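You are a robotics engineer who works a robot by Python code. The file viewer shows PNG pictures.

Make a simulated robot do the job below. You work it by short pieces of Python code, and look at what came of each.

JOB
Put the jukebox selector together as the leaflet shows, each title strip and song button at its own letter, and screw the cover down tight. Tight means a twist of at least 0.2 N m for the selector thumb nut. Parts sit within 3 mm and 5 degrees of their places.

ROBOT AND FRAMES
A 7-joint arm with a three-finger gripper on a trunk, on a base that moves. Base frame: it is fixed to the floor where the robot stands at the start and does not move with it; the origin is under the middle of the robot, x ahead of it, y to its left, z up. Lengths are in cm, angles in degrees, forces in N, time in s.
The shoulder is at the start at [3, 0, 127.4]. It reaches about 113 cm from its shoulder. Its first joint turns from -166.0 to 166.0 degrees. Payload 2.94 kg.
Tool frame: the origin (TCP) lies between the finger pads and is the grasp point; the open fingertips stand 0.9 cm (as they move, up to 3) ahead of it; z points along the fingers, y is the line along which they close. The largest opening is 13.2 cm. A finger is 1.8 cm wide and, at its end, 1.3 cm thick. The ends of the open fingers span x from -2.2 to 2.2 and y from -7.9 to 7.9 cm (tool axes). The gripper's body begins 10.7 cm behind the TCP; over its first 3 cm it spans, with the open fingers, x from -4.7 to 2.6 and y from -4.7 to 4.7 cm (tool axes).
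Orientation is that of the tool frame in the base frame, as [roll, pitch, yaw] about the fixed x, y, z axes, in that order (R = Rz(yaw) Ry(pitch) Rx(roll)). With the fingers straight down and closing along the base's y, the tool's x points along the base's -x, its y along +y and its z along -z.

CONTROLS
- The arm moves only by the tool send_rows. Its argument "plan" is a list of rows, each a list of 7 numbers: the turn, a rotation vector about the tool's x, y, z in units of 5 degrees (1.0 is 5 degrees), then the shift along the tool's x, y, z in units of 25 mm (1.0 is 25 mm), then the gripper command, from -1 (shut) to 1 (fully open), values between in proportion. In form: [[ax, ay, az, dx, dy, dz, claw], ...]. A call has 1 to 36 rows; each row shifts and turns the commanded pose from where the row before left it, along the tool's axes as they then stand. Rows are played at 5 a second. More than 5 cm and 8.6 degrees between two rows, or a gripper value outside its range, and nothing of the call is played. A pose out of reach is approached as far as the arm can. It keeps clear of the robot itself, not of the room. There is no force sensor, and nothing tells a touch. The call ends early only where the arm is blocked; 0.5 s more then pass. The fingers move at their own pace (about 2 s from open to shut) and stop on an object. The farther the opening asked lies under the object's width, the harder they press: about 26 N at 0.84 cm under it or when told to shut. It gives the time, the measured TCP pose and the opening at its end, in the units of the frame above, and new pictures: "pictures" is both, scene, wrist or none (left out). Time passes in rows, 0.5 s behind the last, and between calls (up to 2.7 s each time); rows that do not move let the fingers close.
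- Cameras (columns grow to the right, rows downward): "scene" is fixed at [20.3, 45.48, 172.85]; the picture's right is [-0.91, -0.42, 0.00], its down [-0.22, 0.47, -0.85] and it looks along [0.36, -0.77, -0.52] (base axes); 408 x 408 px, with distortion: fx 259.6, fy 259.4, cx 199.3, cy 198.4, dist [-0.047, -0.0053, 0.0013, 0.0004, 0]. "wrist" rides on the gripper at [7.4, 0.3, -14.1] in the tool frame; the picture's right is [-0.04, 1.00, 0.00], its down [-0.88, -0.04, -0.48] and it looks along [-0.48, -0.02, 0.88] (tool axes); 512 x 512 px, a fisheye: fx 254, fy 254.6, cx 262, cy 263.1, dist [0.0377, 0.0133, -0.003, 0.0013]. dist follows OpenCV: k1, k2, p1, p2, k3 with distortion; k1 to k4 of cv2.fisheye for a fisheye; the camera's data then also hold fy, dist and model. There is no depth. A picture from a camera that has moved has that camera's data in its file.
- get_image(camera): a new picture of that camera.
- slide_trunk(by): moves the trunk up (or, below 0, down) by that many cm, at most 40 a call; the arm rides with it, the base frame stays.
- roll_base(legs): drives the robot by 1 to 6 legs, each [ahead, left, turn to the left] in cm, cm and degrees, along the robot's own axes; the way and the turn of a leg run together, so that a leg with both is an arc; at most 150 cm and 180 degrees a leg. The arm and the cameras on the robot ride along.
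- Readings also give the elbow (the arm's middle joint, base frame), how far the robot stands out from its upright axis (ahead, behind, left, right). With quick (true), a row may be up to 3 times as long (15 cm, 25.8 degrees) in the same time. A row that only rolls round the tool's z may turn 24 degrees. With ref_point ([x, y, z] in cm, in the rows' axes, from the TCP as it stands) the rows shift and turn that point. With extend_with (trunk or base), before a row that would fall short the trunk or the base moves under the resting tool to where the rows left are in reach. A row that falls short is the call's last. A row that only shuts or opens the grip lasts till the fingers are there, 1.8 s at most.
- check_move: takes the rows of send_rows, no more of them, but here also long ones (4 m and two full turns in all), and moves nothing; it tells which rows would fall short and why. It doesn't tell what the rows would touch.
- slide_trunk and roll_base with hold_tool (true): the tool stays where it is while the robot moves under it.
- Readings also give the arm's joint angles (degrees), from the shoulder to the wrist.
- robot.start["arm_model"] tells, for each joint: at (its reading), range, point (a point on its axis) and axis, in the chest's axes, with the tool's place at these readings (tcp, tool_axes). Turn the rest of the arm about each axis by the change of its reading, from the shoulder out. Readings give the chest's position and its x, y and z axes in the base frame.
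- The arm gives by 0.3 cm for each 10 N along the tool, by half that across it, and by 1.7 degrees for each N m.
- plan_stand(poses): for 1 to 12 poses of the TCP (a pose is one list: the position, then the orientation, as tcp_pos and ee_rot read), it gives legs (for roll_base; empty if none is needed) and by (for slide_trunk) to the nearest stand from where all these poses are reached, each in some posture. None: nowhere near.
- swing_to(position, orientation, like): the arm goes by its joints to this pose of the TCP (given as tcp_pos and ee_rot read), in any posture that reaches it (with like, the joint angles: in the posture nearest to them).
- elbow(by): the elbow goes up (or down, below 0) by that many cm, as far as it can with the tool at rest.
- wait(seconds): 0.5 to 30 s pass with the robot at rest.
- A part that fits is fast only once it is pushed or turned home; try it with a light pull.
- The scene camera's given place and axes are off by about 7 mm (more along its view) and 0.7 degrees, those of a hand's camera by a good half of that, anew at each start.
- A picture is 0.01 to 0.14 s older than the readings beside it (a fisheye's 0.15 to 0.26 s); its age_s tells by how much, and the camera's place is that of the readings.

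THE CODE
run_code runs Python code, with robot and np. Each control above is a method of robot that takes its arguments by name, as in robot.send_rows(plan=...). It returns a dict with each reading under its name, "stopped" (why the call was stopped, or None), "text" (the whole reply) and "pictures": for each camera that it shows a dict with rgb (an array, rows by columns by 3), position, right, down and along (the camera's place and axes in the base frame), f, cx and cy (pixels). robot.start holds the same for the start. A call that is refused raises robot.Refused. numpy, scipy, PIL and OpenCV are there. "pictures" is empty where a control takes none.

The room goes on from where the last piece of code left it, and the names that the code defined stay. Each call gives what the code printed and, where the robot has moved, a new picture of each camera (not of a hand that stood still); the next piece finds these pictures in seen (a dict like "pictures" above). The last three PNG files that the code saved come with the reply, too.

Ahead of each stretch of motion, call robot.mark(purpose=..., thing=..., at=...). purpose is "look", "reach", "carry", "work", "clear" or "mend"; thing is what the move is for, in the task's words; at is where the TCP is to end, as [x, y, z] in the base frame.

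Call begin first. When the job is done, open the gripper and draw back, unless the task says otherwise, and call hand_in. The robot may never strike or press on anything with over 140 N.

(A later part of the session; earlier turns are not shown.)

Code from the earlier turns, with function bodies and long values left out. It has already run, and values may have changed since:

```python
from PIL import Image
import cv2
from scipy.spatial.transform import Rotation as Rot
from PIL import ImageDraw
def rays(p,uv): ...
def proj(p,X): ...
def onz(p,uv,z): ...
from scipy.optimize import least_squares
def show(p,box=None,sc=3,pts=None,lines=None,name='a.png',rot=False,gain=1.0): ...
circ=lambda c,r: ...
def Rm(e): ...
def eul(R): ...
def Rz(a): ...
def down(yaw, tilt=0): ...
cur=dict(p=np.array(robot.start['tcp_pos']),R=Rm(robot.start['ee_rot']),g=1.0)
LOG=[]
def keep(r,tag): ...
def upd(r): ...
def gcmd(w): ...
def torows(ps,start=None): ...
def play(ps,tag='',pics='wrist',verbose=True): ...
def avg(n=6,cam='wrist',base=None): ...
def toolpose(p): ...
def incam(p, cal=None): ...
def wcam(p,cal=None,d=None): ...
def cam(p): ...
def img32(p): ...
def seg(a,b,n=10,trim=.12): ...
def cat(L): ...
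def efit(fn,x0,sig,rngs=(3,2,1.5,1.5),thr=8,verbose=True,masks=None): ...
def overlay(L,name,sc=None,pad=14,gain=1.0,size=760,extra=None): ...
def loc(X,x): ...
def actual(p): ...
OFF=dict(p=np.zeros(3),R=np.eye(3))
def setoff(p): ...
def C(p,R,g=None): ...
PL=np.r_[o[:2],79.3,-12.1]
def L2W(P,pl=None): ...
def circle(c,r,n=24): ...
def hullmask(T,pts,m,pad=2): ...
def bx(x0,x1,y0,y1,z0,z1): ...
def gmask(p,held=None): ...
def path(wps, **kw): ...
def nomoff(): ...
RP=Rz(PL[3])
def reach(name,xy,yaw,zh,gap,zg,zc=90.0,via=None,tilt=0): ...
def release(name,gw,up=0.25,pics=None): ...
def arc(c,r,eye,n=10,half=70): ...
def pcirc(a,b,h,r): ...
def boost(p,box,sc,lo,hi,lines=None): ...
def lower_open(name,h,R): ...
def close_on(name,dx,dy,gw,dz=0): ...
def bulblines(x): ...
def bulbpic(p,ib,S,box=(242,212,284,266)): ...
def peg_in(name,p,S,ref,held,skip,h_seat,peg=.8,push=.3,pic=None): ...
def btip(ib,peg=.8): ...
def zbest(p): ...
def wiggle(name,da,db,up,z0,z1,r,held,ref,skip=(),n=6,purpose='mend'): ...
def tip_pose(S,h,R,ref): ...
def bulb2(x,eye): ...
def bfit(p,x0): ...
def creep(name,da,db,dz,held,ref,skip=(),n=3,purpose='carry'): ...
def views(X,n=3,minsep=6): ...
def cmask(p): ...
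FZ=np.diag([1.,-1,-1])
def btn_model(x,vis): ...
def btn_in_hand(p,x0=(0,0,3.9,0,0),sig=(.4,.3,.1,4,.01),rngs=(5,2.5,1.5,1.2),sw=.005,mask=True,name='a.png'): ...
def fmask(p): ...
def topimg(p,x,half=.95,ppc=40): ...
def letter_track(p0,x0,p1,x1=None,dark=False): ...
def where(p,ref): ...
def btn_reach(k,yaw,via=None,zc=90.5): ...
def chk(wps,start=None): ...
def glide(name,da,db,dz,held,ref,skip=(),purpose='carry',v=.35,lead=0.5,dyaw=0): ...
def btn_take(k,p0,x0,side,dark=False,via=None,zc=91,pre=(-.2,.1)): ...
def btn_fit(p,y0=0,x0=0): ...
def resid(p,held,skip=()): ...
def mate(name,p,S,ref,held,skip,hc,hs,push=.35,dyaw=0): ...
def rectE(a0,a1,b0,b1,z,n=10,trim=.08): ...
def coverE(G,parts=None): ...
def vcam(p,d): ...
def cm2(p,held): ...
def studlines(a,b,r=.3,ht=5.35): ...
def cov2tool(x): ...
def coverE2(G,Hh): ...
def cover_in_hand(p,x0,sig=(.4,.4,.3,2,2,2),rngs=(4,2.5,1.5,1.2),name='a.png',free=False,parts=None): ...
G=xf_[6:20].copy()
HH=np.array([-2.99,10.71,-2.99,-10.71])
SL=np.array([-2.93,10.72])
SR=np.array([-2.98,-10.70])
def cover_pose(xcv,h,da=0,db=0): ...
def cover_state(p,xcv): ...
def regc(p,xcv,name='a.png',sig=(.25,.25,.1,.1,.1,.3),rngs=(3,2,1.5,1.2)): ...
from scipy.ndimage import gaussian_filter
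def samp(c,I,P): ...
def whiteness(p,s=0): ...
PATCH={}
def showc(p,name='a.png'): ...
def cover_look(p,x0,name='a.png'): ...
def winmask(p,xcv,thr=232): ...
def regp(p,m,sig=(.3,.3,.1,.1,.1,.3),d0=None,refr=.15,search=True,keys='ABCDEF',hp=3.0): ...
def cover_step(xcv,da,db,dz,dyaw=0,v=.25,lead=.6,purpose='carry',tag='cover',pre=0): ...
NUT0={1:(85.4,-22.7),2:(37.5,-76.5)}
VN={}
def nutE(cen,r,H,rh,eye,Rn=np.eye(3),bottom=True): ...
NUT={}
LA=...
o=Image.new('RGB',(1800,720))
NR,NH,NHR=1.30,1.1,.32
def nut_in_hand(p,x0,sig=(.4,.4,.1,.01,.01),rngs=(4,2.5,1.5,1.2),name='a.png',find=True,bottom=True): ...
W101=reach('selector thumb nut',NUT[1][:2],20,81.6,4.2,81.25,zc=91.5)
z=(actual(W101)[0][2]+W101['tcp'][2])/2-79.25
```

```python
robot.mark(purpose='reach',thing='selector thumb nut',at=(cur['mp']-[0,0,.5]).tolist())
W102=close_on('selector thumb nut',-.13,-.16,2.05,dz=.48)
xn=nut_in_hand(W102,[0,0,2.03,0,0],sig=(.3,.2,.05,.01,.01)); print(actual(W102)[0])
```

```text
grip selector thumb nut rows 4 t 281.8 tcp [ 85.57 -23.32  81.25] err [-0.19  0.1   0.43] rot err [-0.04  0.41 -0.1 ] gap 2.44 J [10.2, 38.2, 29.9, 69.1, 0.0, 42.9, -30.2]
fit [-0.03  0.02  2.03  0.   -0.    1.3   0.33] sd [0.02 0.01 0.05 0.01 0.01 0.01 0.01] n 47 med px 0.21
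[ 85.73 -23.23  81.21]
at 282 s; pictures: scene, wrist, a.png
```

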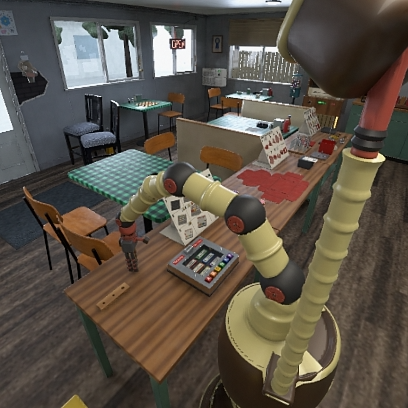

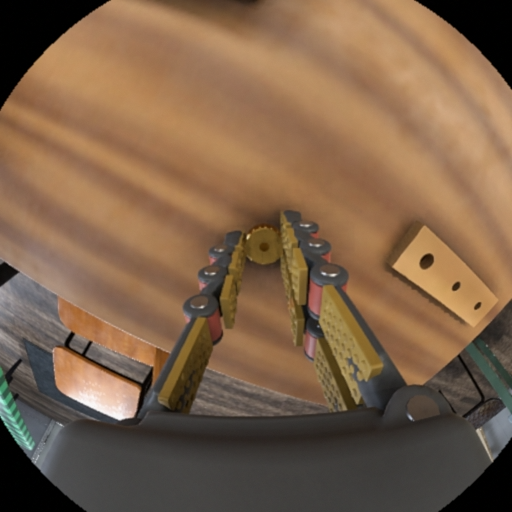

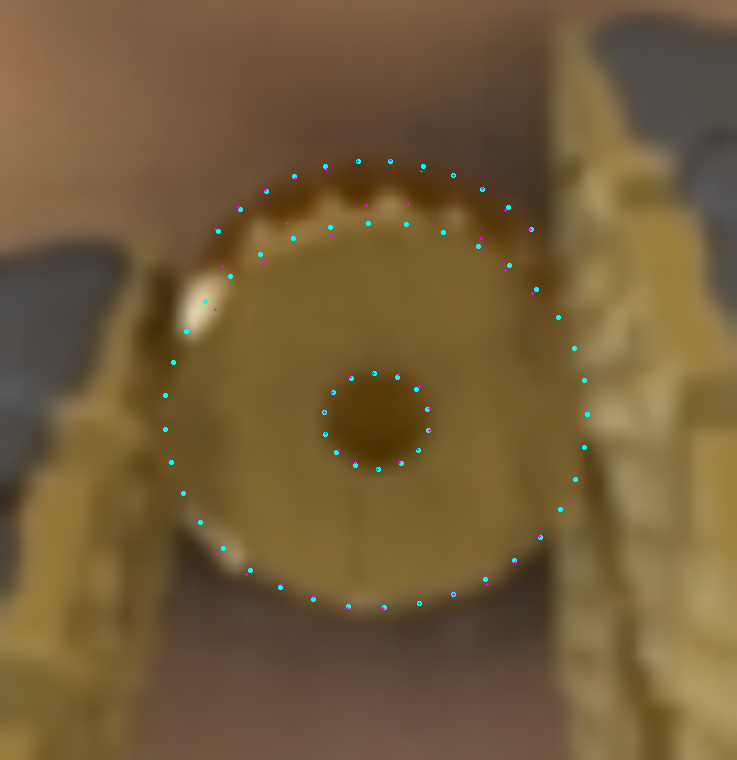

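```python
CVP=np.array([0.01,0.06,4.03,-.3])   # the cover in the base's frame
hnut=bx(-1.5,1.5,-1.4,1.4,1.9,3.2)
def regcov(p,held=hnut,name=None,sig=(.3,.3,.2,.12,.12,.3),rngs=(4,2.5,1.5,1.2),extra=None):
    E=coverE2(G,HH); P,Tn=cat([E[k] for k in ('out','win','labL','labR')]); P=L2W(L2W(P,CVP)); Tn=Tn@Rz(CVP[3]+PL[3]).T; m=gmask(p,held).astype(np.uint8)
    c0=wcam(p)
    hullmask(c0,L2W(bx(8.1,10.7,-2.7,2.7,4,6.2)),m); hullmask(c0,L2W(bx(-10.4,-7.6,-10.4,10.4,4,4.8)),m)
    for S in (extra or []): hullmask(c0,L2W(bx(S[0]-1.5,S[0]+1.5,S[1]-1.5,S[1]+1.5,4,5.4)),m)
    m=m>0
    def fn(d):
        c=wcam(p,None,d); c['mask']=m; return [(c,P,Tn)]
    p['d']=efit(fn,np.zeros(6),sig,rngs=rngs,thr=8); setoff(p)
    tp,TR=actual(p); print('tcp in plate',loc(tp,PL),'yaw',eul(TR@down(0).T)[2].round(2),'tilt',eul(TR@down(0).T)[:2])
    if name:
        c=cam(p); im=show(c,None,2.6,name=None,gain=1.1,lines=[(pcirc(*S,5.25,.3),'red') for S in (SL,SR)]); dr=ImageDraw.Draw(im)
        for x,y in (proj(c,P)+.5)*2.6: dr.ellipse([x-1.5,y-1.5,x+1.5,y+1.5],fill='cyan')
        im.save(name)
def nut_carry(S,yaw,xn,dz=1.0,zc=91.5):
    nomoff(); OFF['p']=np.array([-.05,-.25,-.38]); R=down(yaw); ref=np.r_[xn[:2],xn[2]+NH]
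    tp=L2W([*S,5.25+dz])-R@ref; robot.mark(purpose='carry',thing='selector thumb nut',at=(tp-[0,0,dz+.3]).tolist())
    up=cur['p'].copy(); up[2]=zc
    ps=path([(up,None,None),C([tp[0],tp[1],zc],R),C(tp,R)],blend=3,slow=(1.0,.7),wmax=8.4)
    t=robot.check_move(plan=torows(ps[:36]))['text']
    if 'every row' not in t: print(t); return
    p=play(ps,'over stud'); avg(6,base=p); return p
W103=nut_carry(SL,135,xn)
xn=nut_in_hand(W103,xn,sig=(.2,.2,.03,.01,.01),name='b.png'); regcov(W103,name='a.png'); refn=np.r_[xn[:2],xn[2]+NH]; print('nut bottom',where(W103,refn),SL)
print(cur['r']["joints allow a turn about the tool's z of"])
```

```text
over stud rows 20 t 286.3 tcp [ 54.94 -27.33  88.89] err [-0.25  0.19  0.45] rot err [-0.07  0.07  0.  ] gap 2.44 J [24.2, -2.8, 42.1, 113.2, 0.1, 27.4, -159.3]
fit [-0.01  0.03  2.03  0.   -0.    1.3   0.32] sd [0.01 0.01 0.03 0.01 0.01 0.01 0.01] n 49 med px 0.19
fit [ 0.16 -0.05 -0.16 -0.11  0.21 -0.05] sd [0.01 0.01 0.02 0.08 0.07 0.04] n 114 med px 0.15
tcp in plate [-2.95 10.67  9.29] yaw 134.75 tilt [ 0.04 -0.14]
nut bottom [-2.98 10.66  6.15] [-2.93 10.72]
[330.0, -10.0]
at 286 s; pictures: scene, wrist, b.png, a.png
```

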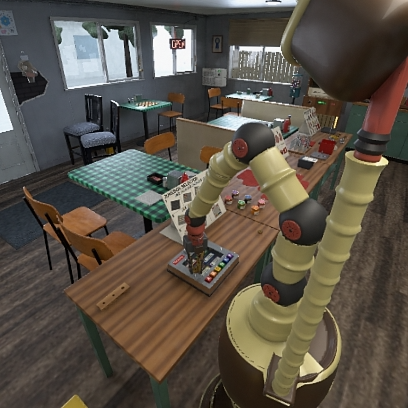

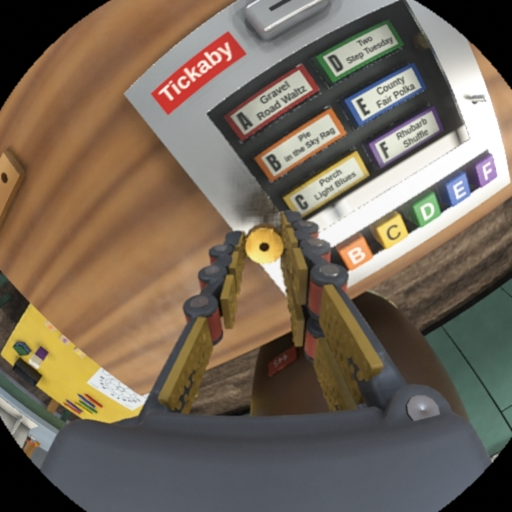

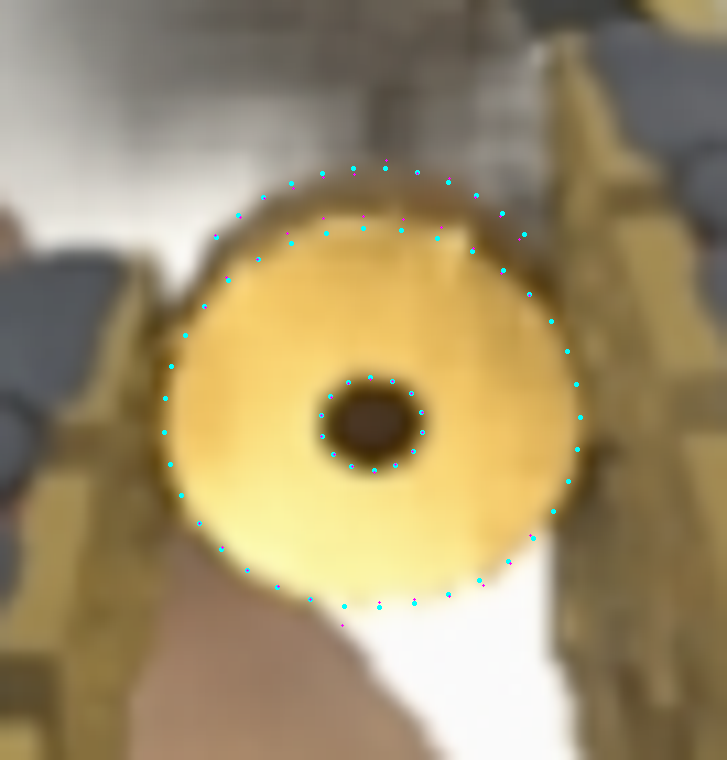

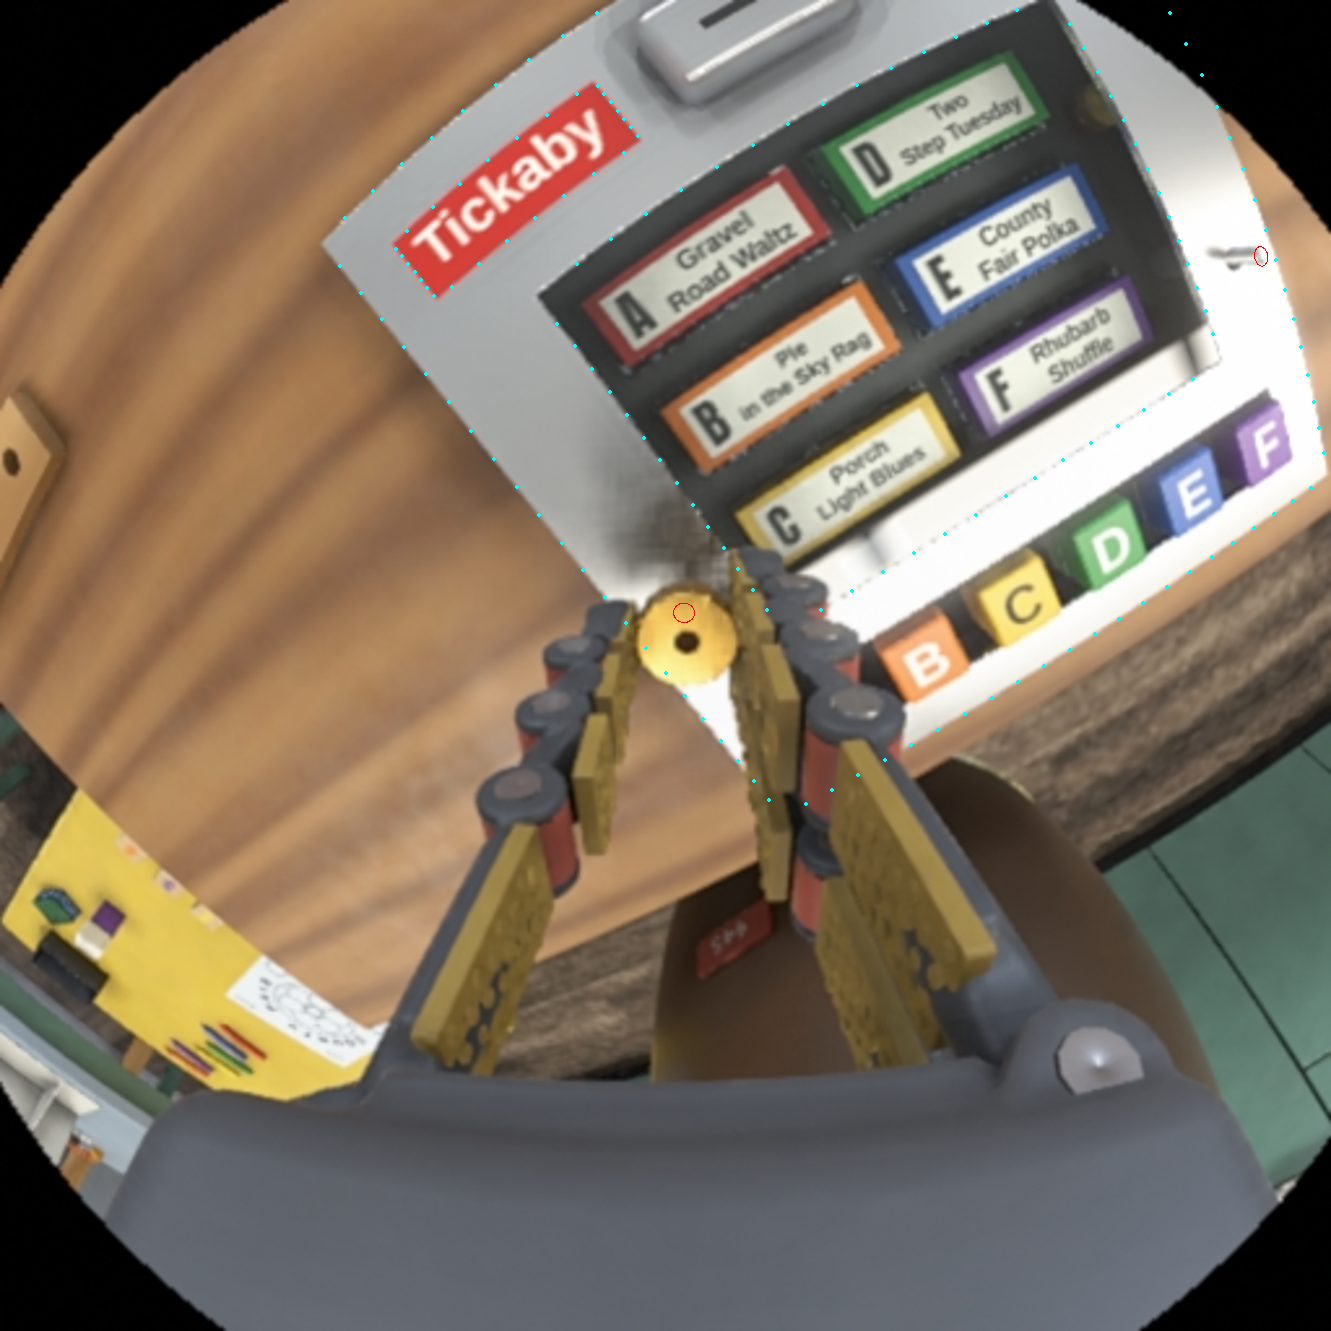

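```python
def seatmask(p,held=hnut):
    c=cam(p); m=np.ones((512,512),np.uint8)
    c_=np.array([[G[4]-.3,G[5]-.3,0],[G[3]+.3,G[5]-.3,0],[G[3]+.3,-G[5]+.3,0],[G[4]-.3,-G[5]+.3,0]])
    P=np.concatenate([seg(a,b,30,0)[0] for a,b in zip(c_,np.roll(c_,-1,0))])
    cv2.fillPoly(m,[proj(c,L2W(L2W(P,CVP))).round().astype(np.int32)],0)
    glare=cv2.morphologyEx(((p['rgb'].min(2)>240)&(m==0)).astype(np.uint8),cv2.MORPH_OPEN,np.ones((5,5),np.uint8))
    return (m>0)|(cv2.dilate(glare,np.ones((7,7),np.uint8))>0)|gmask(p,held)
def both(p,ref,extra=None):
    regcov(p,extra=extra); q1=where(p,ref); d1=p['d'].copy()
    p['d']=regp(p,seatmask(p),d0=d1,search=False); q2=where(p,ref); p['d']=(d1+p['d'])/2; setoff(p)
    print('  by cover',q1,'by labels',q2); return where(p,ref)
def nstep(da,db,dz,v=.25,purpose='carry',pre=0,lead=.6,extra=None):
    global xn,refn
    s=RP@[da,db,0]; p0=cur['p'].copy(); n=max(2,int(np.ceil(abs(dz)/v))); o=OFF['p'][2]
    robot.mark(purpose=purpose,thing='selector thumb nut',at=(cur['mp']+s+[0,0,dz]).tolist())
    ps=[(p0+s*(1 if pre else min(1,(i+1)/n/lead))+[0,0,dz*max(0,i+1)/n],cur['R'],cur['g']) for i in range(-pre,n)]
    p=play(ps,'nut'); avg(6,base=p); xn=nut_in_hand(p,xn,sig=(.15,.15,.03,.01,.01),name='b.png',rngs=(2,1.5,1.2)); refn=np.r_[xn[:2],xn[2]+NH]
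    q=both(p,refn,extra); print('nut bottom',q,'lag %.2f'%(o-OFF['p'][2]),'OFF',OFF['p']); return p,q
q=both(W103,refn); e=SL-q[:2]
W104,q=nstep(*(e*.7),5.45-q[2])
```

```text
fit [ 0.16 -0.05 -0.16 -0.11  0.21 -0.05] sd [0.01 0.01 0.02 0.08 0.07 0.04] n 114 med px 0.15
tcp in plate [-2.95 10.67  9.29] yaw 134.75 tilt [ 0.04 -0.14]
photo fit [ 0.06 -0.04 -0.11 -0.06  0.01  0.02] sd [0.01 0.01 0.02 0.06 0.07 0.02] ['A', 'B', 'C', 'D', 'E', 'F'] rms 0.28
  by cover [-2.98 10.66  6.15] by labels [-3.07 10.66  6.21]
nut rows 3 t 287.4 tcp [ 55.12 -27.37  88.  ] err [-0.14  0.12  0.29] rot err [-0.07  0.07  0.  ] gap 2.44 J [24.1, -1.9, 42.6, 112.7, 0.1, 26.5, -159.2]
fit [-0.01  0.03  2.03  0.   -0.    1.31  0.32] sd [0.01 0.01 0.03 0.01 0.01 0.01 0.01] n 49 med px 0.23
fit [ 0.1  -0.02 -0.04 -0.07  0.11 -0.06] sd [0.01 0.01 0.02 0.08 0.07 0.04] n 111 med px 0.13
tcp in plate [-2.78 10.69  8.65] yaw 134.71 tilt [ 0.06 -0.08]
photo fit [ 0.01  0.01  0.02 -0.02 -0.07 -0.02] sd [0.01 0.01 0.02 0.06 0.07 0.02] ['A', 'B', 'C', 'D', 'E', 'F'] rms 0.29
  by cover [-2.81 10.67  5.52] by labels [-2.89 10.68  5.57]
nut bottom [-2.85 10.68  5.55] lag 0.10 OFF [-0.04 -0.18 -0.41]
at 287 s; pictures: scene, wrist, b.png
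```

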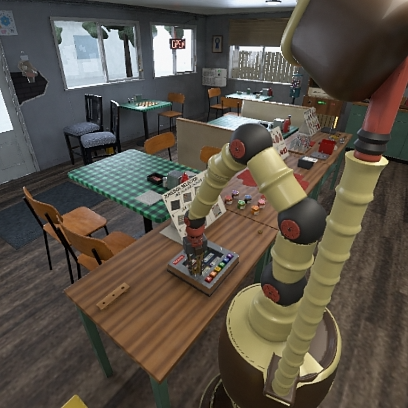

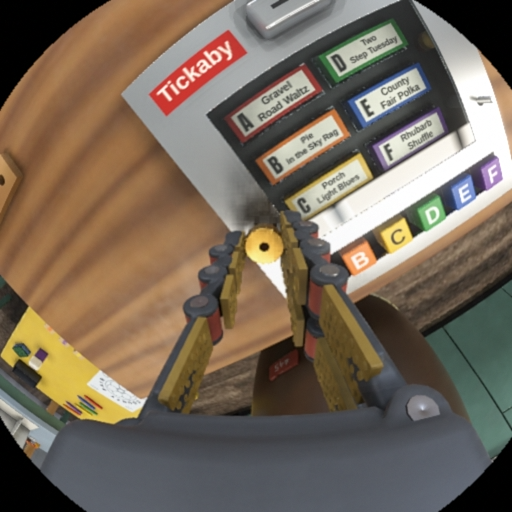

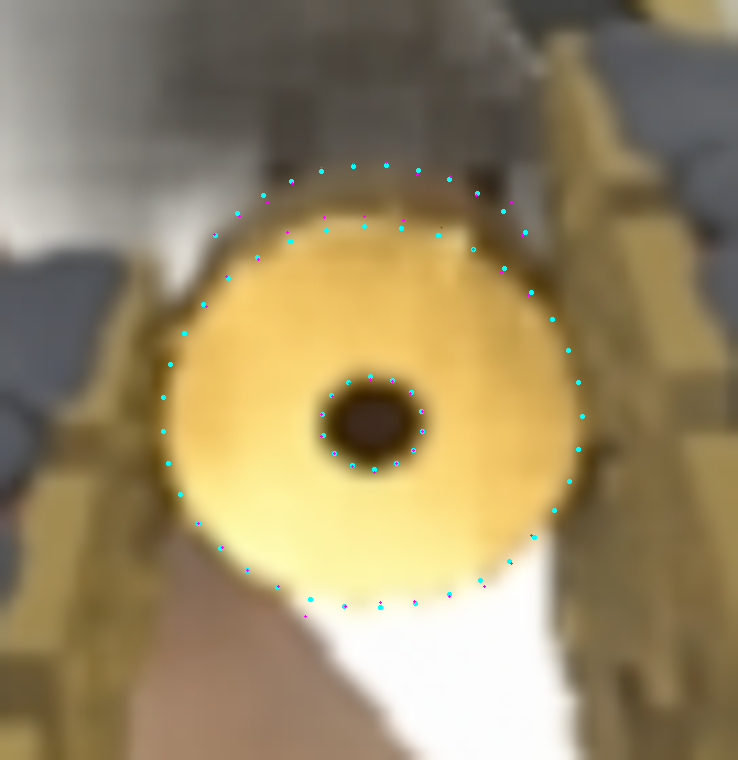

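```python
W105,q=nstep(-.04,.03,-.7,v=.2)
```

```text
nut rows 4 t 288.6 tcp [ 55.06 -27.27  87.55] err [-0.17  0.18  0.54] rot err [-0.14  0.14  0.  ] gap 2.44 J [23.9, -1.4, 43.1, 112.5, 0.1, 25.7, -159.0]
fit [-0.03  0.03  2.04 -0.   -0.    1.31  0.31] sd [0.02 0.01 0.03 0.01 0.01 0.01 0.01] n 49 med px 0.43
fit [ 0.03 -0.07  0.12 -0.2   0.2  -0.19] sd [0.01 0.01 0.02 0.08 0.07 0.04] n 105 med px 0.13
tcp in plate [-2.87 10.78  8.18] yaw 134.72 tilt [ 0.06 -0.08]
photo fit [-0.06 -0.05  0.17 -0.14 -0.01 -0.14] sd [0.01 0.01 0.02 0.06 0.06 0.02] ['A', 'B', 'C', 'D', 'E', 'F'] rms 0.3
  by cover [-2.91 10.77  5.04] by labels [-2.99 10.78  5.09]
nut bottom [-2.95 10.78  5.07] lag 0.22 OFF [-0.01 -0.25 -0.63]
at 289 s; pictures: scene, wrist, b.png
```

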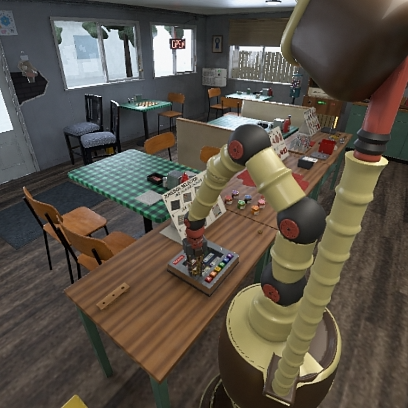

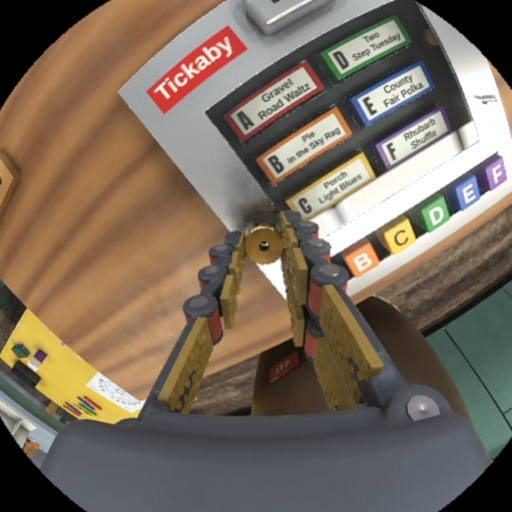

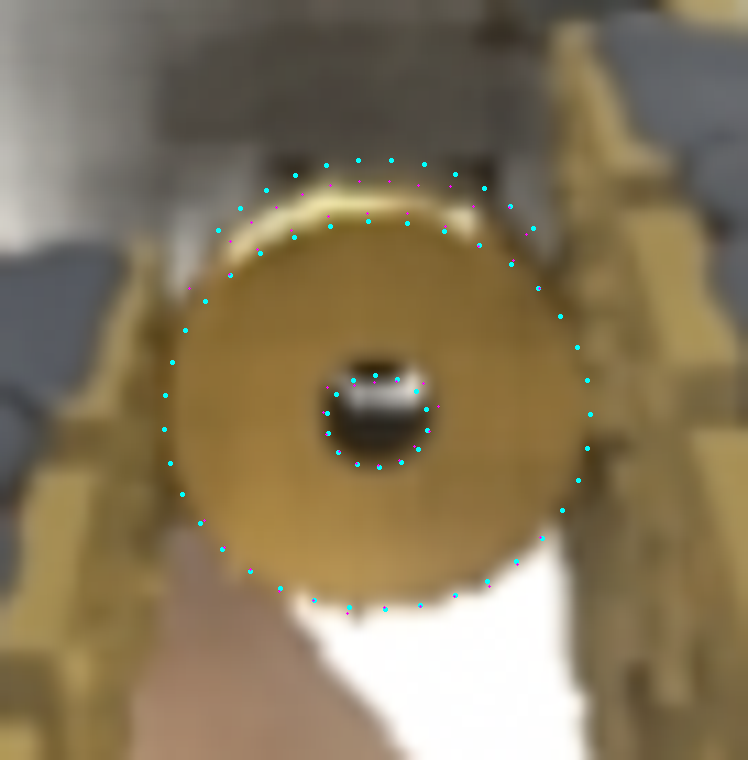

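```python
avg(12,base=W105)
o=Image.new('RGB',(1800,900)); box=(240,220,288,268)
for j,p in enumerate((W104,W105)):
    T=incam(p); t,R=actual(p); pin=lambda h,r:(pcirc(*SL,h,r)-t)@R
    o.paste(boost(T,box,12,0,200),(j*600,0))
o.paste(boost(T,box,12,0,200,[(pin(5.25,.29),'red'),(circ([-.01,.03,2.03],1.3),'cyan'),(circ([-.01,.03,2.03],.32),'cyan'),(circ([-.01,.03,3.13],1.3),'lime'),(circ([-.01,.03,3.13],.32),'lime')]),(1200,0))
o.paste(boost(incam(W104),(256,238,272,254),19,20,150),(100,590)); o.paste(boost(incam(W105),(256,238,272,254),19,20,190),(700,590)); o.paste(boost(incam(W105),(256,238,272,254),19,20,190,[(pin(5.25,.29),'red'),(circ([-.01,.03,2.03],.32),'cyan'),(circ([-.01,.03,3.13],.32),'lime')]),(1300,590))
o.save('a.png')
```

```text
at 289 s; pictures: a.png
```

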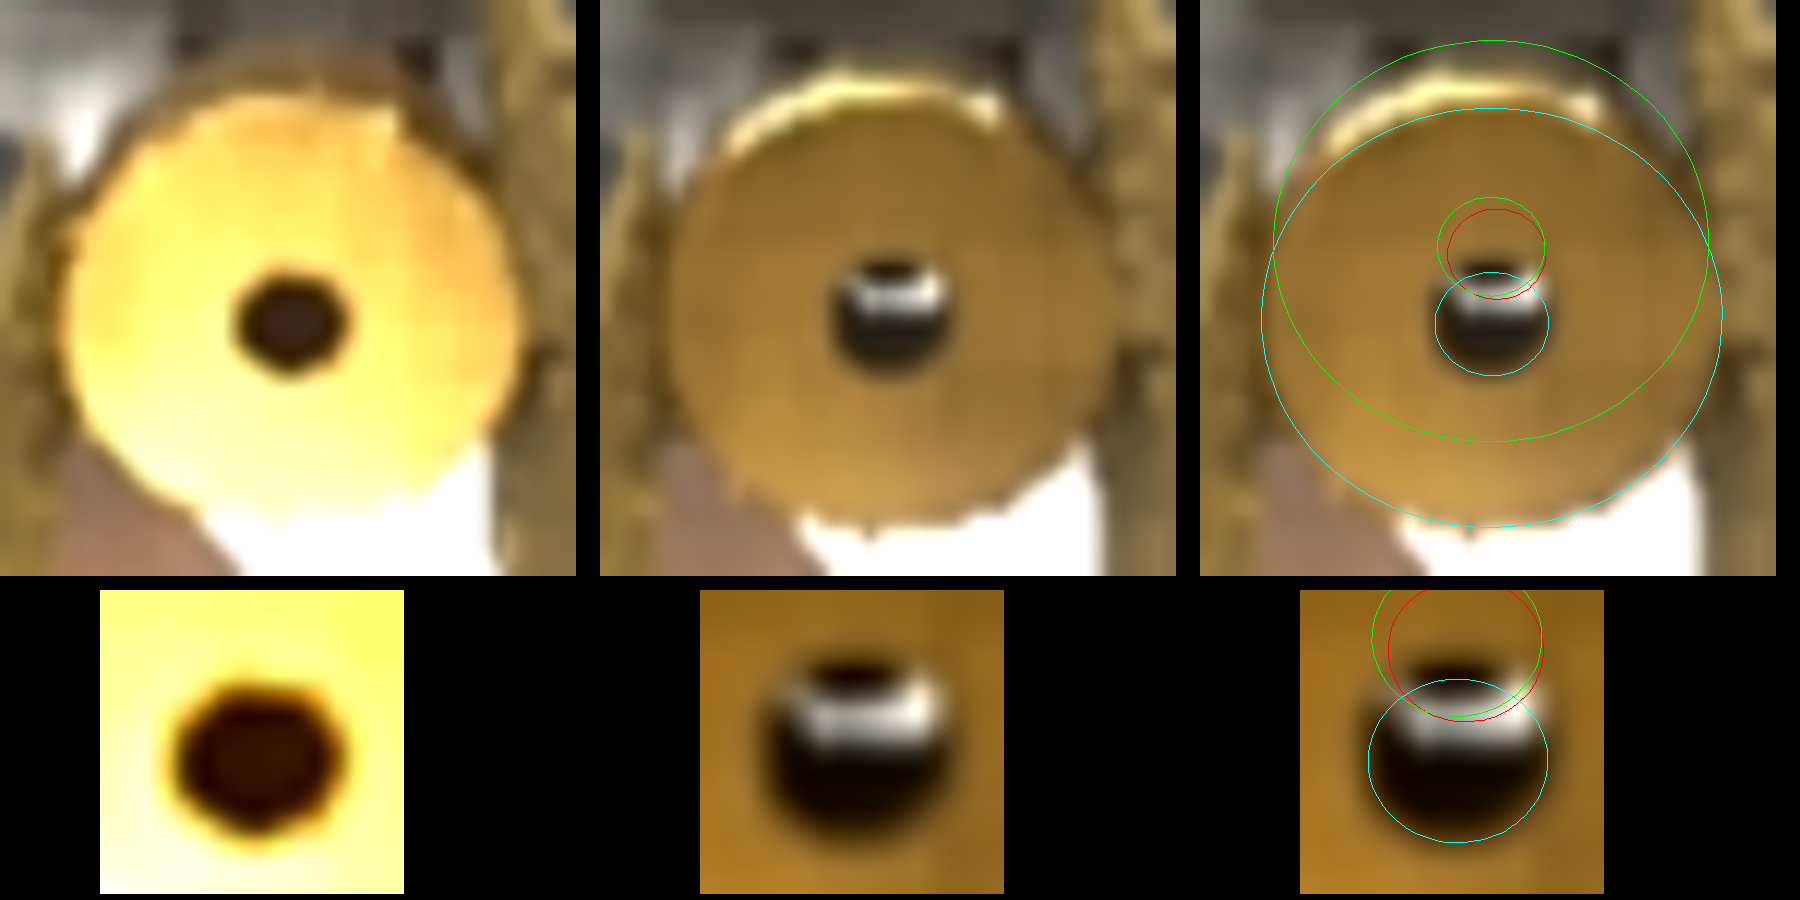

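```python
def send(rows,tag,pics='wrist'):
    p_,R_=cur['p'].copy(),cur['R'].copy()
    for r in rows: p_=p_+R_@(np.array(r[3:6])*2.5); R_=R_@Rot.from_rotvec(np.radians(np.array(r[:3])*5)).as_matrix()
    r=robot.send_rows(plan=[[float(v) for v in r] for r in rows],**({'pictures':pics} if pics else {})); upd(r); cur['p'],cur['R'],cur['g']=p_,R_,rows[-1][6]
    if r['stopped']: print('STOPPED',r['text']); cur['p'],cur['R']=cur['mp'].copy(),cur['mR'].copy()
    print(tag,'rows',len(rows),'t',r['clock'],'tcp',cur['mp'],'err',cur['mp']-p_,'rot err',np.degrees(Rot.from_matrix(cur['mR']@R_.T).as_rotvec()),'gap',r['finger_gap'],'J7',r['joint angles'][-1])
    return keep(r,tag)
def rollrows(deg,dz=0,g=None,step=18,every=4):
    g=cur['g'] if g is None else g; s=np.sign(deg); rows=[]
    if dz:
        nd=max(1,int(round(abs(deg)/(step*every)))); seg_=abs(deg)/nd
        for _ in range(nd):
            n=int(np.ceil((seg_-8.4)/step)); rows+=[[0,0,s*(seg_-8.4)/n/5,0,0,0,g]]*n+[[0,0,s*8.4/5,0,0,dz/nd/2.5,g]]
    else:
        n=int(np.ceil(abs(deg)/step)); rows=[[0,0,deg/n/5,0,0,0,g]]*n
    return rows
def nut_look(p,extra=None,sig=(.15,.15,.03,.01,.01)):
    global xn,refn
    avg(8,base=p); o=OFF['p'][2]; xn=nut_in_hand(p,xn,sig=sig,name=None,rngs=(2,1.5,1.2),find=False,bottom=False); refn=np.r_[xn[:2],xn[2]+NH]
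    regcov(p,extra=extra); q=where(p,refn); print('nut bottom',q,'OFF',OFF['p'])
    T=incam(p); im=Image.new('RGB',(1170,576)); im.paste(boost(T,(240,220,288,268),12,0,230),(0,0))
    t,R=actual(p); S=SL if q[1]>0 else SR
    im.paste(boost(T,(240,220,288,268),12,0,230,[((pcirc(*S,5.25,.29)-t)@R,'red'),(circ([-.01,.03,2.03],1.3),'cyan'),(circ([-.01,.03,2.03],.32),'cyan')]),(590,0)); im.save('b.png'); return q
robot.mark(purpose='work',thing='selector thumb nut',at=cur['mp'].tolist())
W106=send(rollrows(120,step=15),'screw'); q=nut_look(W106)
```

```text
screw rows 8 t 290.7 tcp [ 55.1  -27.42  87.27] err [-0.13  0.03  0.26] rot err [-0.15  0.17  0.  ] gap 2.44 J7 -38.7
fit [ 0.05  0.03  2.02 -0.   -0.    1.37  0.33] sd [0.02 0.01 0.03 0.01 0.01 0.01 0.01] n 35 med px 0.32
fit [ 0.09  0.03 -0.14  0.07  0.38  1.62] sd [0.01 0.01 0.02 0.06 0.06 0.04] n 133 med px 0.2
tcp in plate [-2.75 10.78  7.89] yaw 16.55 tilt [-0.07  0.4 ]
nut bottom [-2.82 10.77  4.77] OFF [-0.16 -0.21 -0.32]
at 291 s; pictures: scene, wrist, b.png
```

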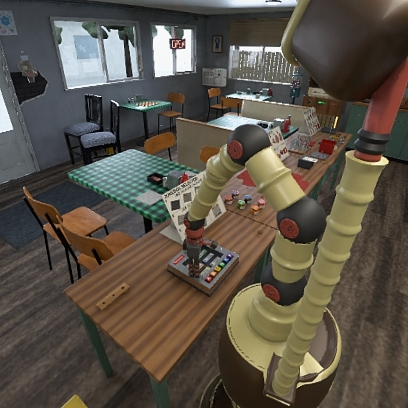

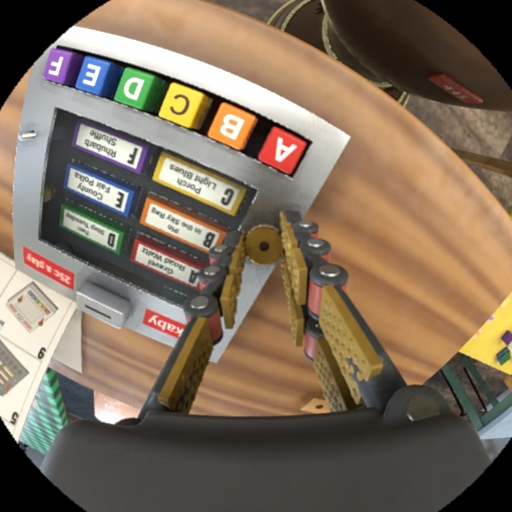

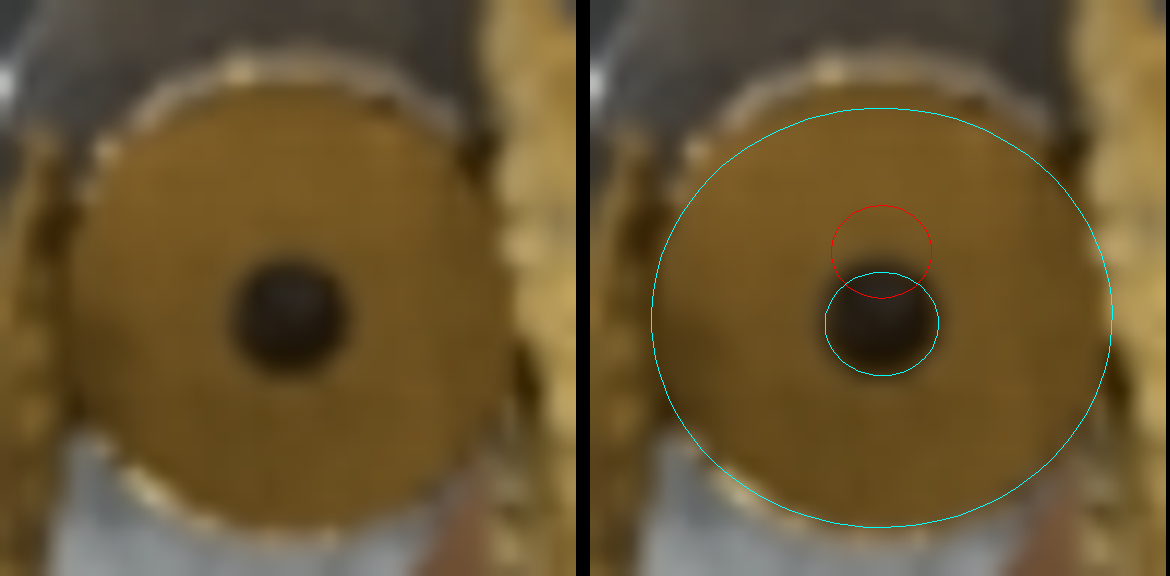

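```python
def nut_pose(p,x0,sig=(.15,.1,.25,5,12),H=NH,name='b.png',bottom=True):
    T=incam(p); T['mask']=fmask(p)
    x=efit(lambda x:[(T,)+nutE(x[:3],1.31,H,.325,T['position'],Rm([x[3],x[4],0])@FZ,bottom=bottom)],x0,sig,rngs=(2,1.5,1.0),thr=3)
    return x
LA=[]
for p,t0 in ((W102,0),(W104,0),(W105,-5),(W106,-12)):
    x=nut_pose(p,[0,.03,2.0,0,t0]); LA+=efit.last
overlay(LA,'a.png',size=440,pad=6,gain=1.3)
regcov(W106,name='b.png'); d1=W106['d'].copy(); print(regp(W106,seatmask(W106),d0=d1,search=False,sig=(.3,.3,.1,.1,.1,2)))
print(eul(toolpose(W106)[1]@down(0).T), eul(W106['R']@down(0).T), eul(cur['R']@down(0).T))
```

```text
fit [ 0.05  0.02  1.96  0.64 -4.96] sd [0.03 0.01 0.07 1.19 0.81] n 48 med px 0.24
fit [-0.01  0.03  2.05 -0.79 -0.89] sd [0.03 0.01 0.07 1.17 0.81] n 50 med px 0.23
fit [ -0.2    0.01   2.47   2.98 -10.91] sd [0.03 0.01 0.07 1.23 0.8 ] n 50 med px 0.26
fit [ 0.1   0.03  1.92 -2.93 -9.37] sd [0.03 0.01 0.06 1.44 0.73] n 47 med px 0.22
fit [ 0.09  0.03 -0.14  0.07  0.38  1.62] sd [0.01 0.01 0.02 0.06 0.06 0.04] n 133 med px 0.2
tcp in plate [-2.75 10.78  7.89] yaw 16.55 tilt [-0.07  0.4 ]
photo fit [-0.02  0.06 -0.08  0.1   0.18  1.74] sd [0.01 0.01 0.02 0.06 0.06 0.03] ['A', 'B', 'C', 'D', 'E', 'F'] rms 0.21
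[-0.02  0.06 -0.08  0.1   0.18  1.74]
[-0.24  0.05 14.93] [-0.1  0.2 15. ] [-0.  0. 15.]
at 291 s; pictures: a.png, b.png
```

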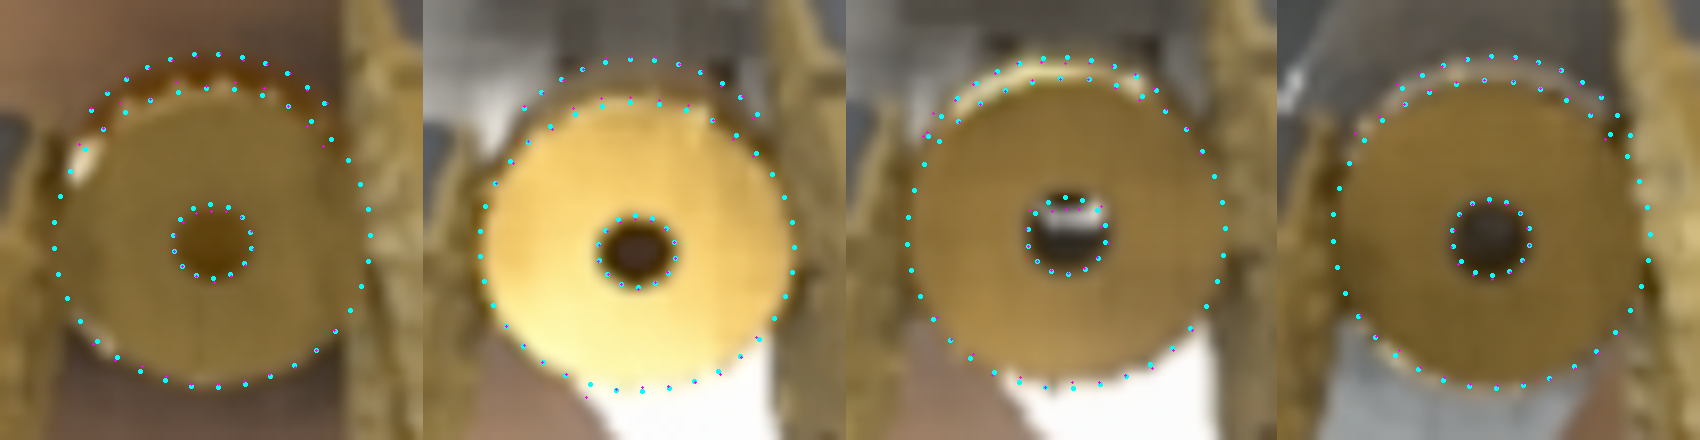

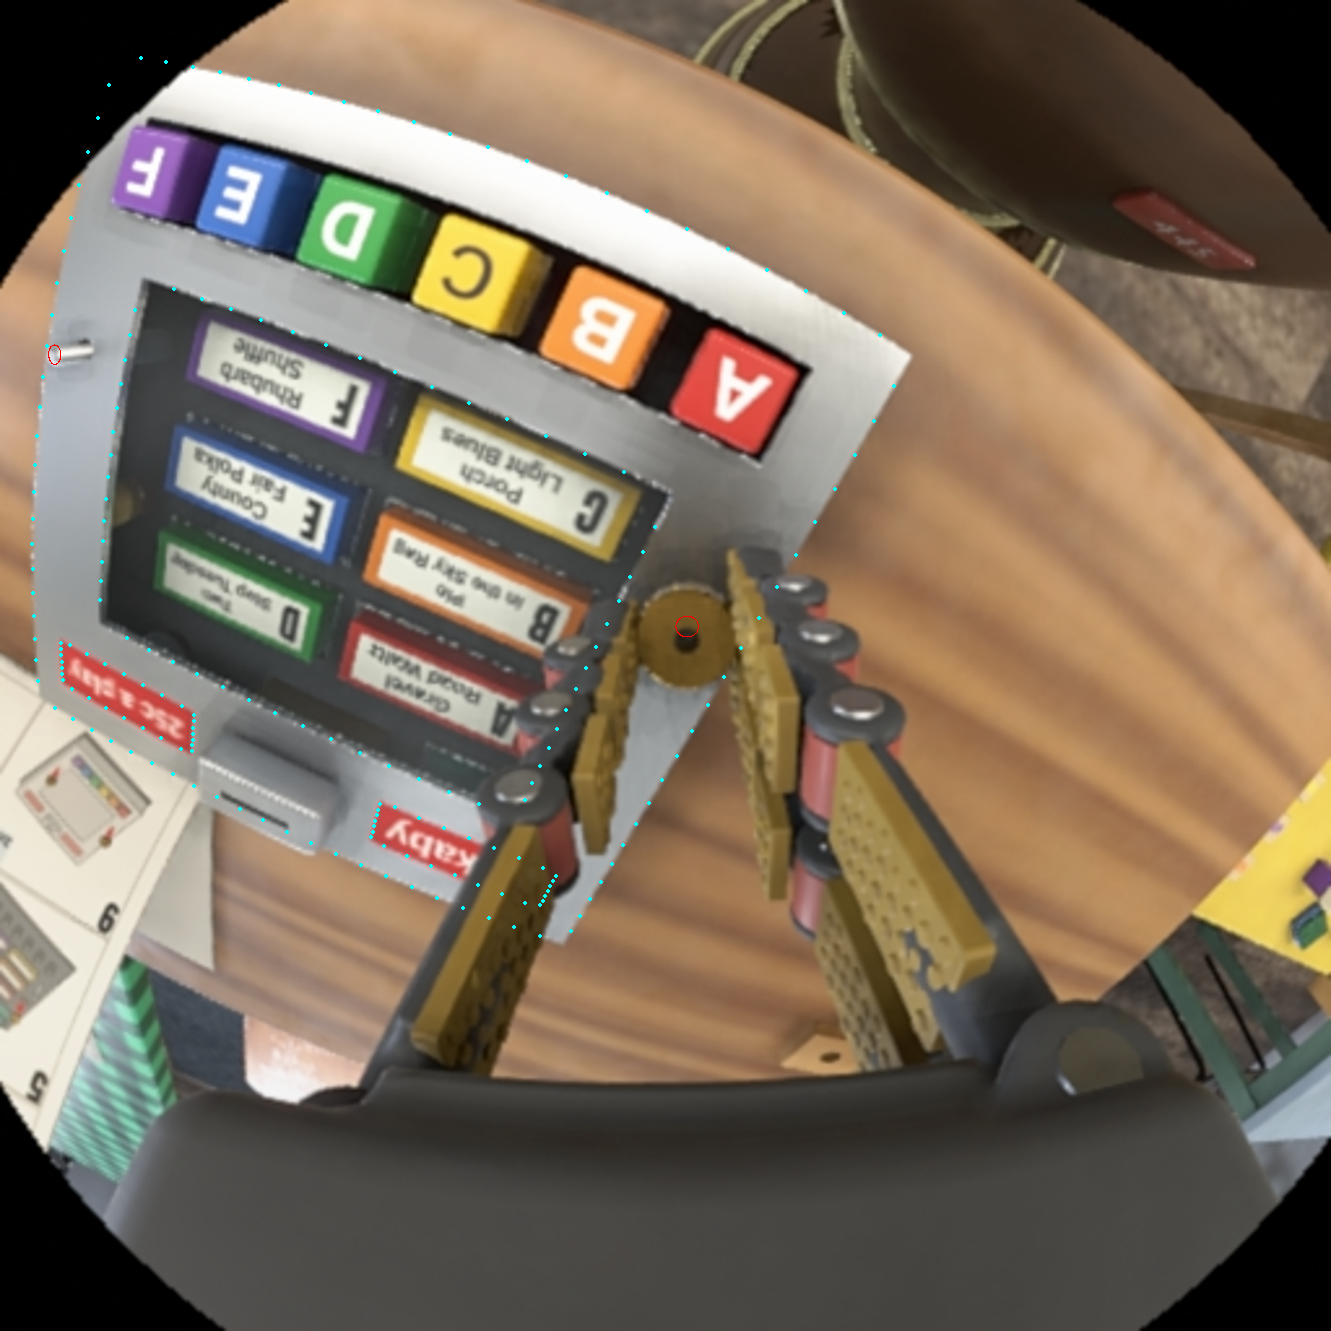

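```python
def rebase(p):
    # moves the base's frame so that this picture needs no yaw correction
    global PL,RP
    tp,TR=actual(p); q=loc(tp,PL); yaw=PL[3]-p['d'][5]; t0=toolpose(p)[0]
    o=tp-Rz(yaw)@q; o[:2]+=(t0-tp)[:2]*.5; PL=np.r_[o[:2],PL[2],yaw]; RP=Rz(PL[3]); print('base now',PL)
PL0=PL.copy(); PATCHL={k:(loc(v[0],PL0),v[1]) for k,v in PATCH.items()}
def repatch():
    for k,(P,v) in PATCHL.items(): PATCH[k]=(L2W(P),v)
rebase(W106); repatch()
robot.mark(purpose='work',thing='selector thumb nut',at=cur['mp'].tolist())
g=gcmd(3.5)
W107=send([[0,0,0,0,0,0,g]]+rollrows(-122,g=g,step=22),'wind back'); avg(8,base=W107)
regcov(W107); x=nut_pose(W107,[0,0,2.1,0,0],sig=(.3,.3,.3,3,5),H=.95); overlay(efit.last,'b.png',pad=12,gain=1.2)
t,R=actual(W107); 
c=cam(W107); hole=proj(incam(W107),[x[:3]]); r_=rays(c,hole) if False else None
print('nut top by size',where(W107,x[:3]))
for h in (5.2,5.5,5.8,6.1): print(h,loc(onz(c,hole,PL[2]+h)[0],PL)[:2]-SL)
```

```text
base now [ 55.46 -38.38  79.44 -13.72]
wind back rows 7 t 293.0 tcp [ 55.12 -27.21  87.4 ] err [-0.11  0.24  0.39] rot err [-0.22  0.2   0.1 ] gap 3.46 J7 -160.3
fit [ 0.08 -0.16  0.02 -0.03  0.06 -2.24] sd [0.01 0.01 0.02 0.08 0.07 0.04] n 108 med px 0.14
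tcp in plate [-2.85 10.79  7.97] yaw 134.71 tilt [ 0.36 -0.12]
fit [-0.    0.04  2.16 -0.16  0.4 ] sd [0.03 0.01 0.07 1.24 0.79] n 62 med px 0.24
nut top by size [-2.88 10.75  5.81]
5.2 [-0.19  0.18]
5.5 [-0.07  0.1 ]
5.8 [0.04 0.03]
6.1 [ 0.16 -0.04]
at 293 s; pictures: scene, wrist, b.png
```

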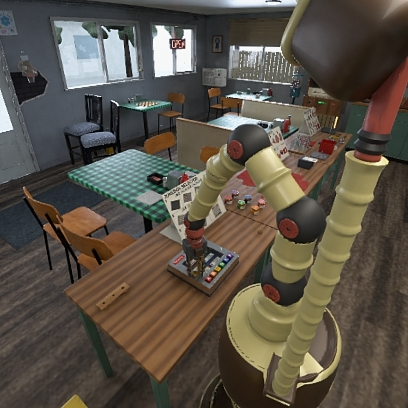

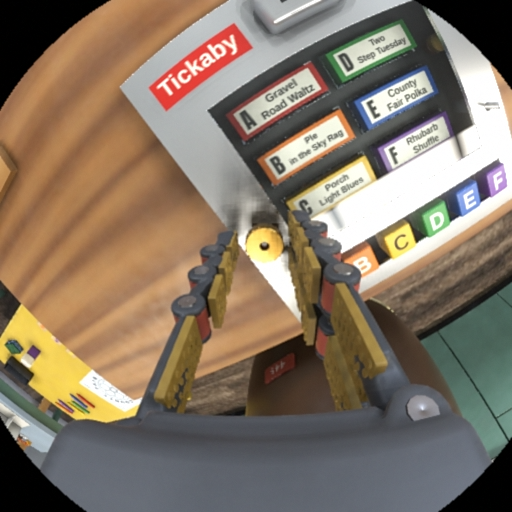

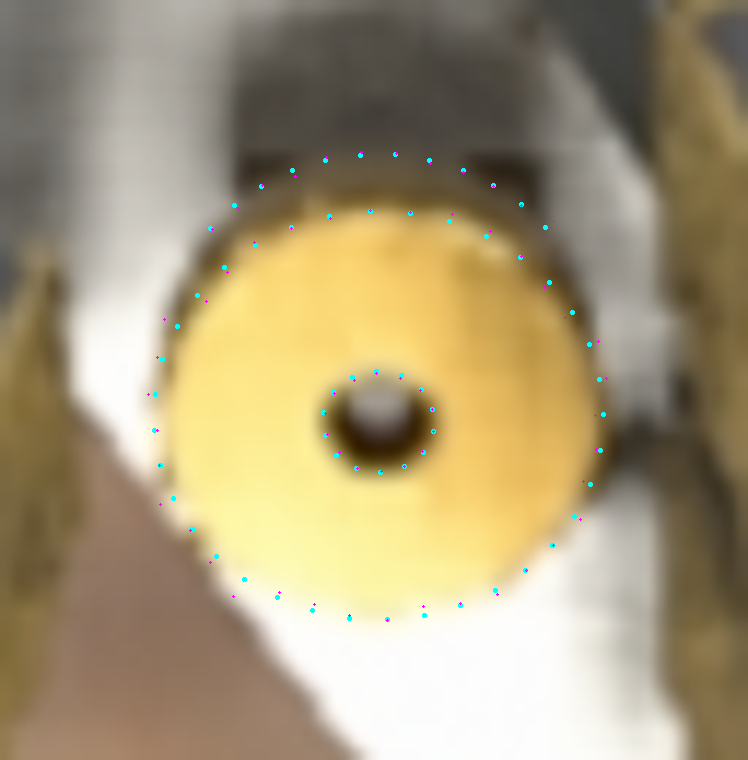

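```python
PL=PL0.copy(); RP=Rz(PL[3]); repatch()
avg(8,base=W107); regcov(W107); print(regp(W107,seatmask(W107),d0=W107['d'],search=False,sig=(.3,.3,.1,.1,.1,2)))
x=nut_pose(W107,[0,0,2.1,0,0],sig=(.3,.3,.3,3,5),H=.95); print('nut top',where(W107,x[:3]))
_avg=avg
def avg(n=6,cam='wrist',base=None):
    for _ in range(5): robot.get_image(camera=cam)   # the first pictures after a move are still old ones
    return _avg(n,cam,base)
print([robot.get_image(camera='wrist')['text'] for _ in range(2)])
```

```text
fit [ 0.14 -0.14  0.01 -0.05  0.05 -0.66] sd [0.01 0.01 0.02 0.08 0.07 0.04] n 109 med px 0.11
tcp in plate [-2.84 10.79  7.96] yaw 136.28 tilt [ 0.36 -0.1 ]
photo fit [ 0.11 -0.12  0.16  0.13  0.22 -0.68] sd [0.01 0.01 0.02 0.06 0.06 0.02] ['A', 'B', 'C', 'D', 'E', 'F'] rms 0.41
[ 0.11 -0.12  0.16  0.13  0.22 -0.68]
fit [-0.    0.04  2.16 -0.24  0.34] sd [0.03 0.01 0.06 1.23 0.78] n 62 med px 0.21
nut top [-2.87 10.75  5.81]
['taken', 'taken']
at 293 s; pictures: none, as the robot has not moved
```

```python
def bgyaw(p,q,box,z=78.1):
    # turn (about the tool) that carries the table's picture in p onto that in q
    a,b=np.meshgrid(np.arange(box[0],box[1],.15),np.arange(box[2],box[3],.15)); P=L2W(np.c_[a.ravel(),b.ravel(),0*a.ravel()+z-PL[2]]); sh=a.shape
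    c1=wcam(p); m1,m2=gmask(p),gmask(q); I1,I2=img32(p).mean(2),img32(q).mean(2)
    v1,uv=samp(c1,I1,P); uv2=proj(wcam(q),P); ix=lambda m,u:m[np.clip(u[:,1].round().astype(int),0,511),np.clip(u[:,0].round().astype(int),0,511)]
    ok=(~ix(m1,uv)&~ix(m2,uv2)).reshape(sh); w=gaussian_filter(ok*1.,6)+1e-6
    def f(v): V=np.log(v+20).reshape(sh); r=(V-gaussian_filter(V*ok,6)/w)[ok]; return r/r.std()
    f1=f(v1); s=least_squares(lambda z:np.r_[(f(samp(wcam(q,None,np.r_[(z[:2]-1)*.2,0,0,0,z[2]-1]),I2,P)[0])-f1)/5,z[:2]-1],np.ones(3),jac='3-point',diff_step=2e-2)
    return ((s.x-1)*[.2,.2,1]).round(2),ok.sum()
print(bgyaw(W105,W107,(-20,25,15,45)))
for _ in range(4):
    p=dict(W107); p.update(robot.get_image(camera='wrist')['pictures']['wrist']); p.pop('f32',None); print(p['age_s'],end=' '); regcov(p)
setoff(W107)
o=Image.new('RGB',(1536,512)); A1,A2=W105['rgb'],W107['rgb']; o.paste(Image.fromarray(np.dstack([A1[...,1],A2[...,1],A2[...,1]])).resize((1024,1024)).crop((0,0,1024,1024)).resize((1024,1024)),(0,0)); Image.fromarray(np.dstack([A1[...,1],A2[...,1],A2[...,1]])).resize((1280,1280),Image.BICUBIC).save('a.png')
```

```text
(array([ 0.27, -0.18, -0.13]), np.int64(38064))
0.193 fit [ 0.13 -0.15  0.02 -0.05  0.05 -0.65] sd [0.01 0.01 0.02 0.08 0.07 0.04] n 108 med px 0.12
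tcp in plate [-2.84 10.79  7.97] yaw 136.29 tilt [ 0.37 -0.1 ]
0.193 fit [ 0.13 -0.15  0.02 -0.06  0.05 -0.64] sd [0.01 0.01 0.02 0.08 0.07 0.04] n 107 med px 0.12
tcp in plate [-2.85 10.79  7.97] yaw 136.31 tilt [ 0.38 -0.09]
0.193 fit [ 0.14 -0.14  0.01 -0.05  0.05 -0.67] sd [0.01 0.01 0.02 0.08 0.07 0.04] n 109 med px 0.13
tcp in plate [-2.84 10.8   7.96] yaw 136.28 tilt [ 0.37 -0.1 ]
0.193 fit [ 0.13 -0.15  0.02 -0.06  0.06 -0.64] sd [0.01 0.01 0.02 0.08 0.07 0.04] n 108 med px 0.12
tcp in plate [-2.85 10.79  7.97] yaw 136.31 tilt [ 0.38 -0.1 ]
at 293 s; pictures: a.png
```

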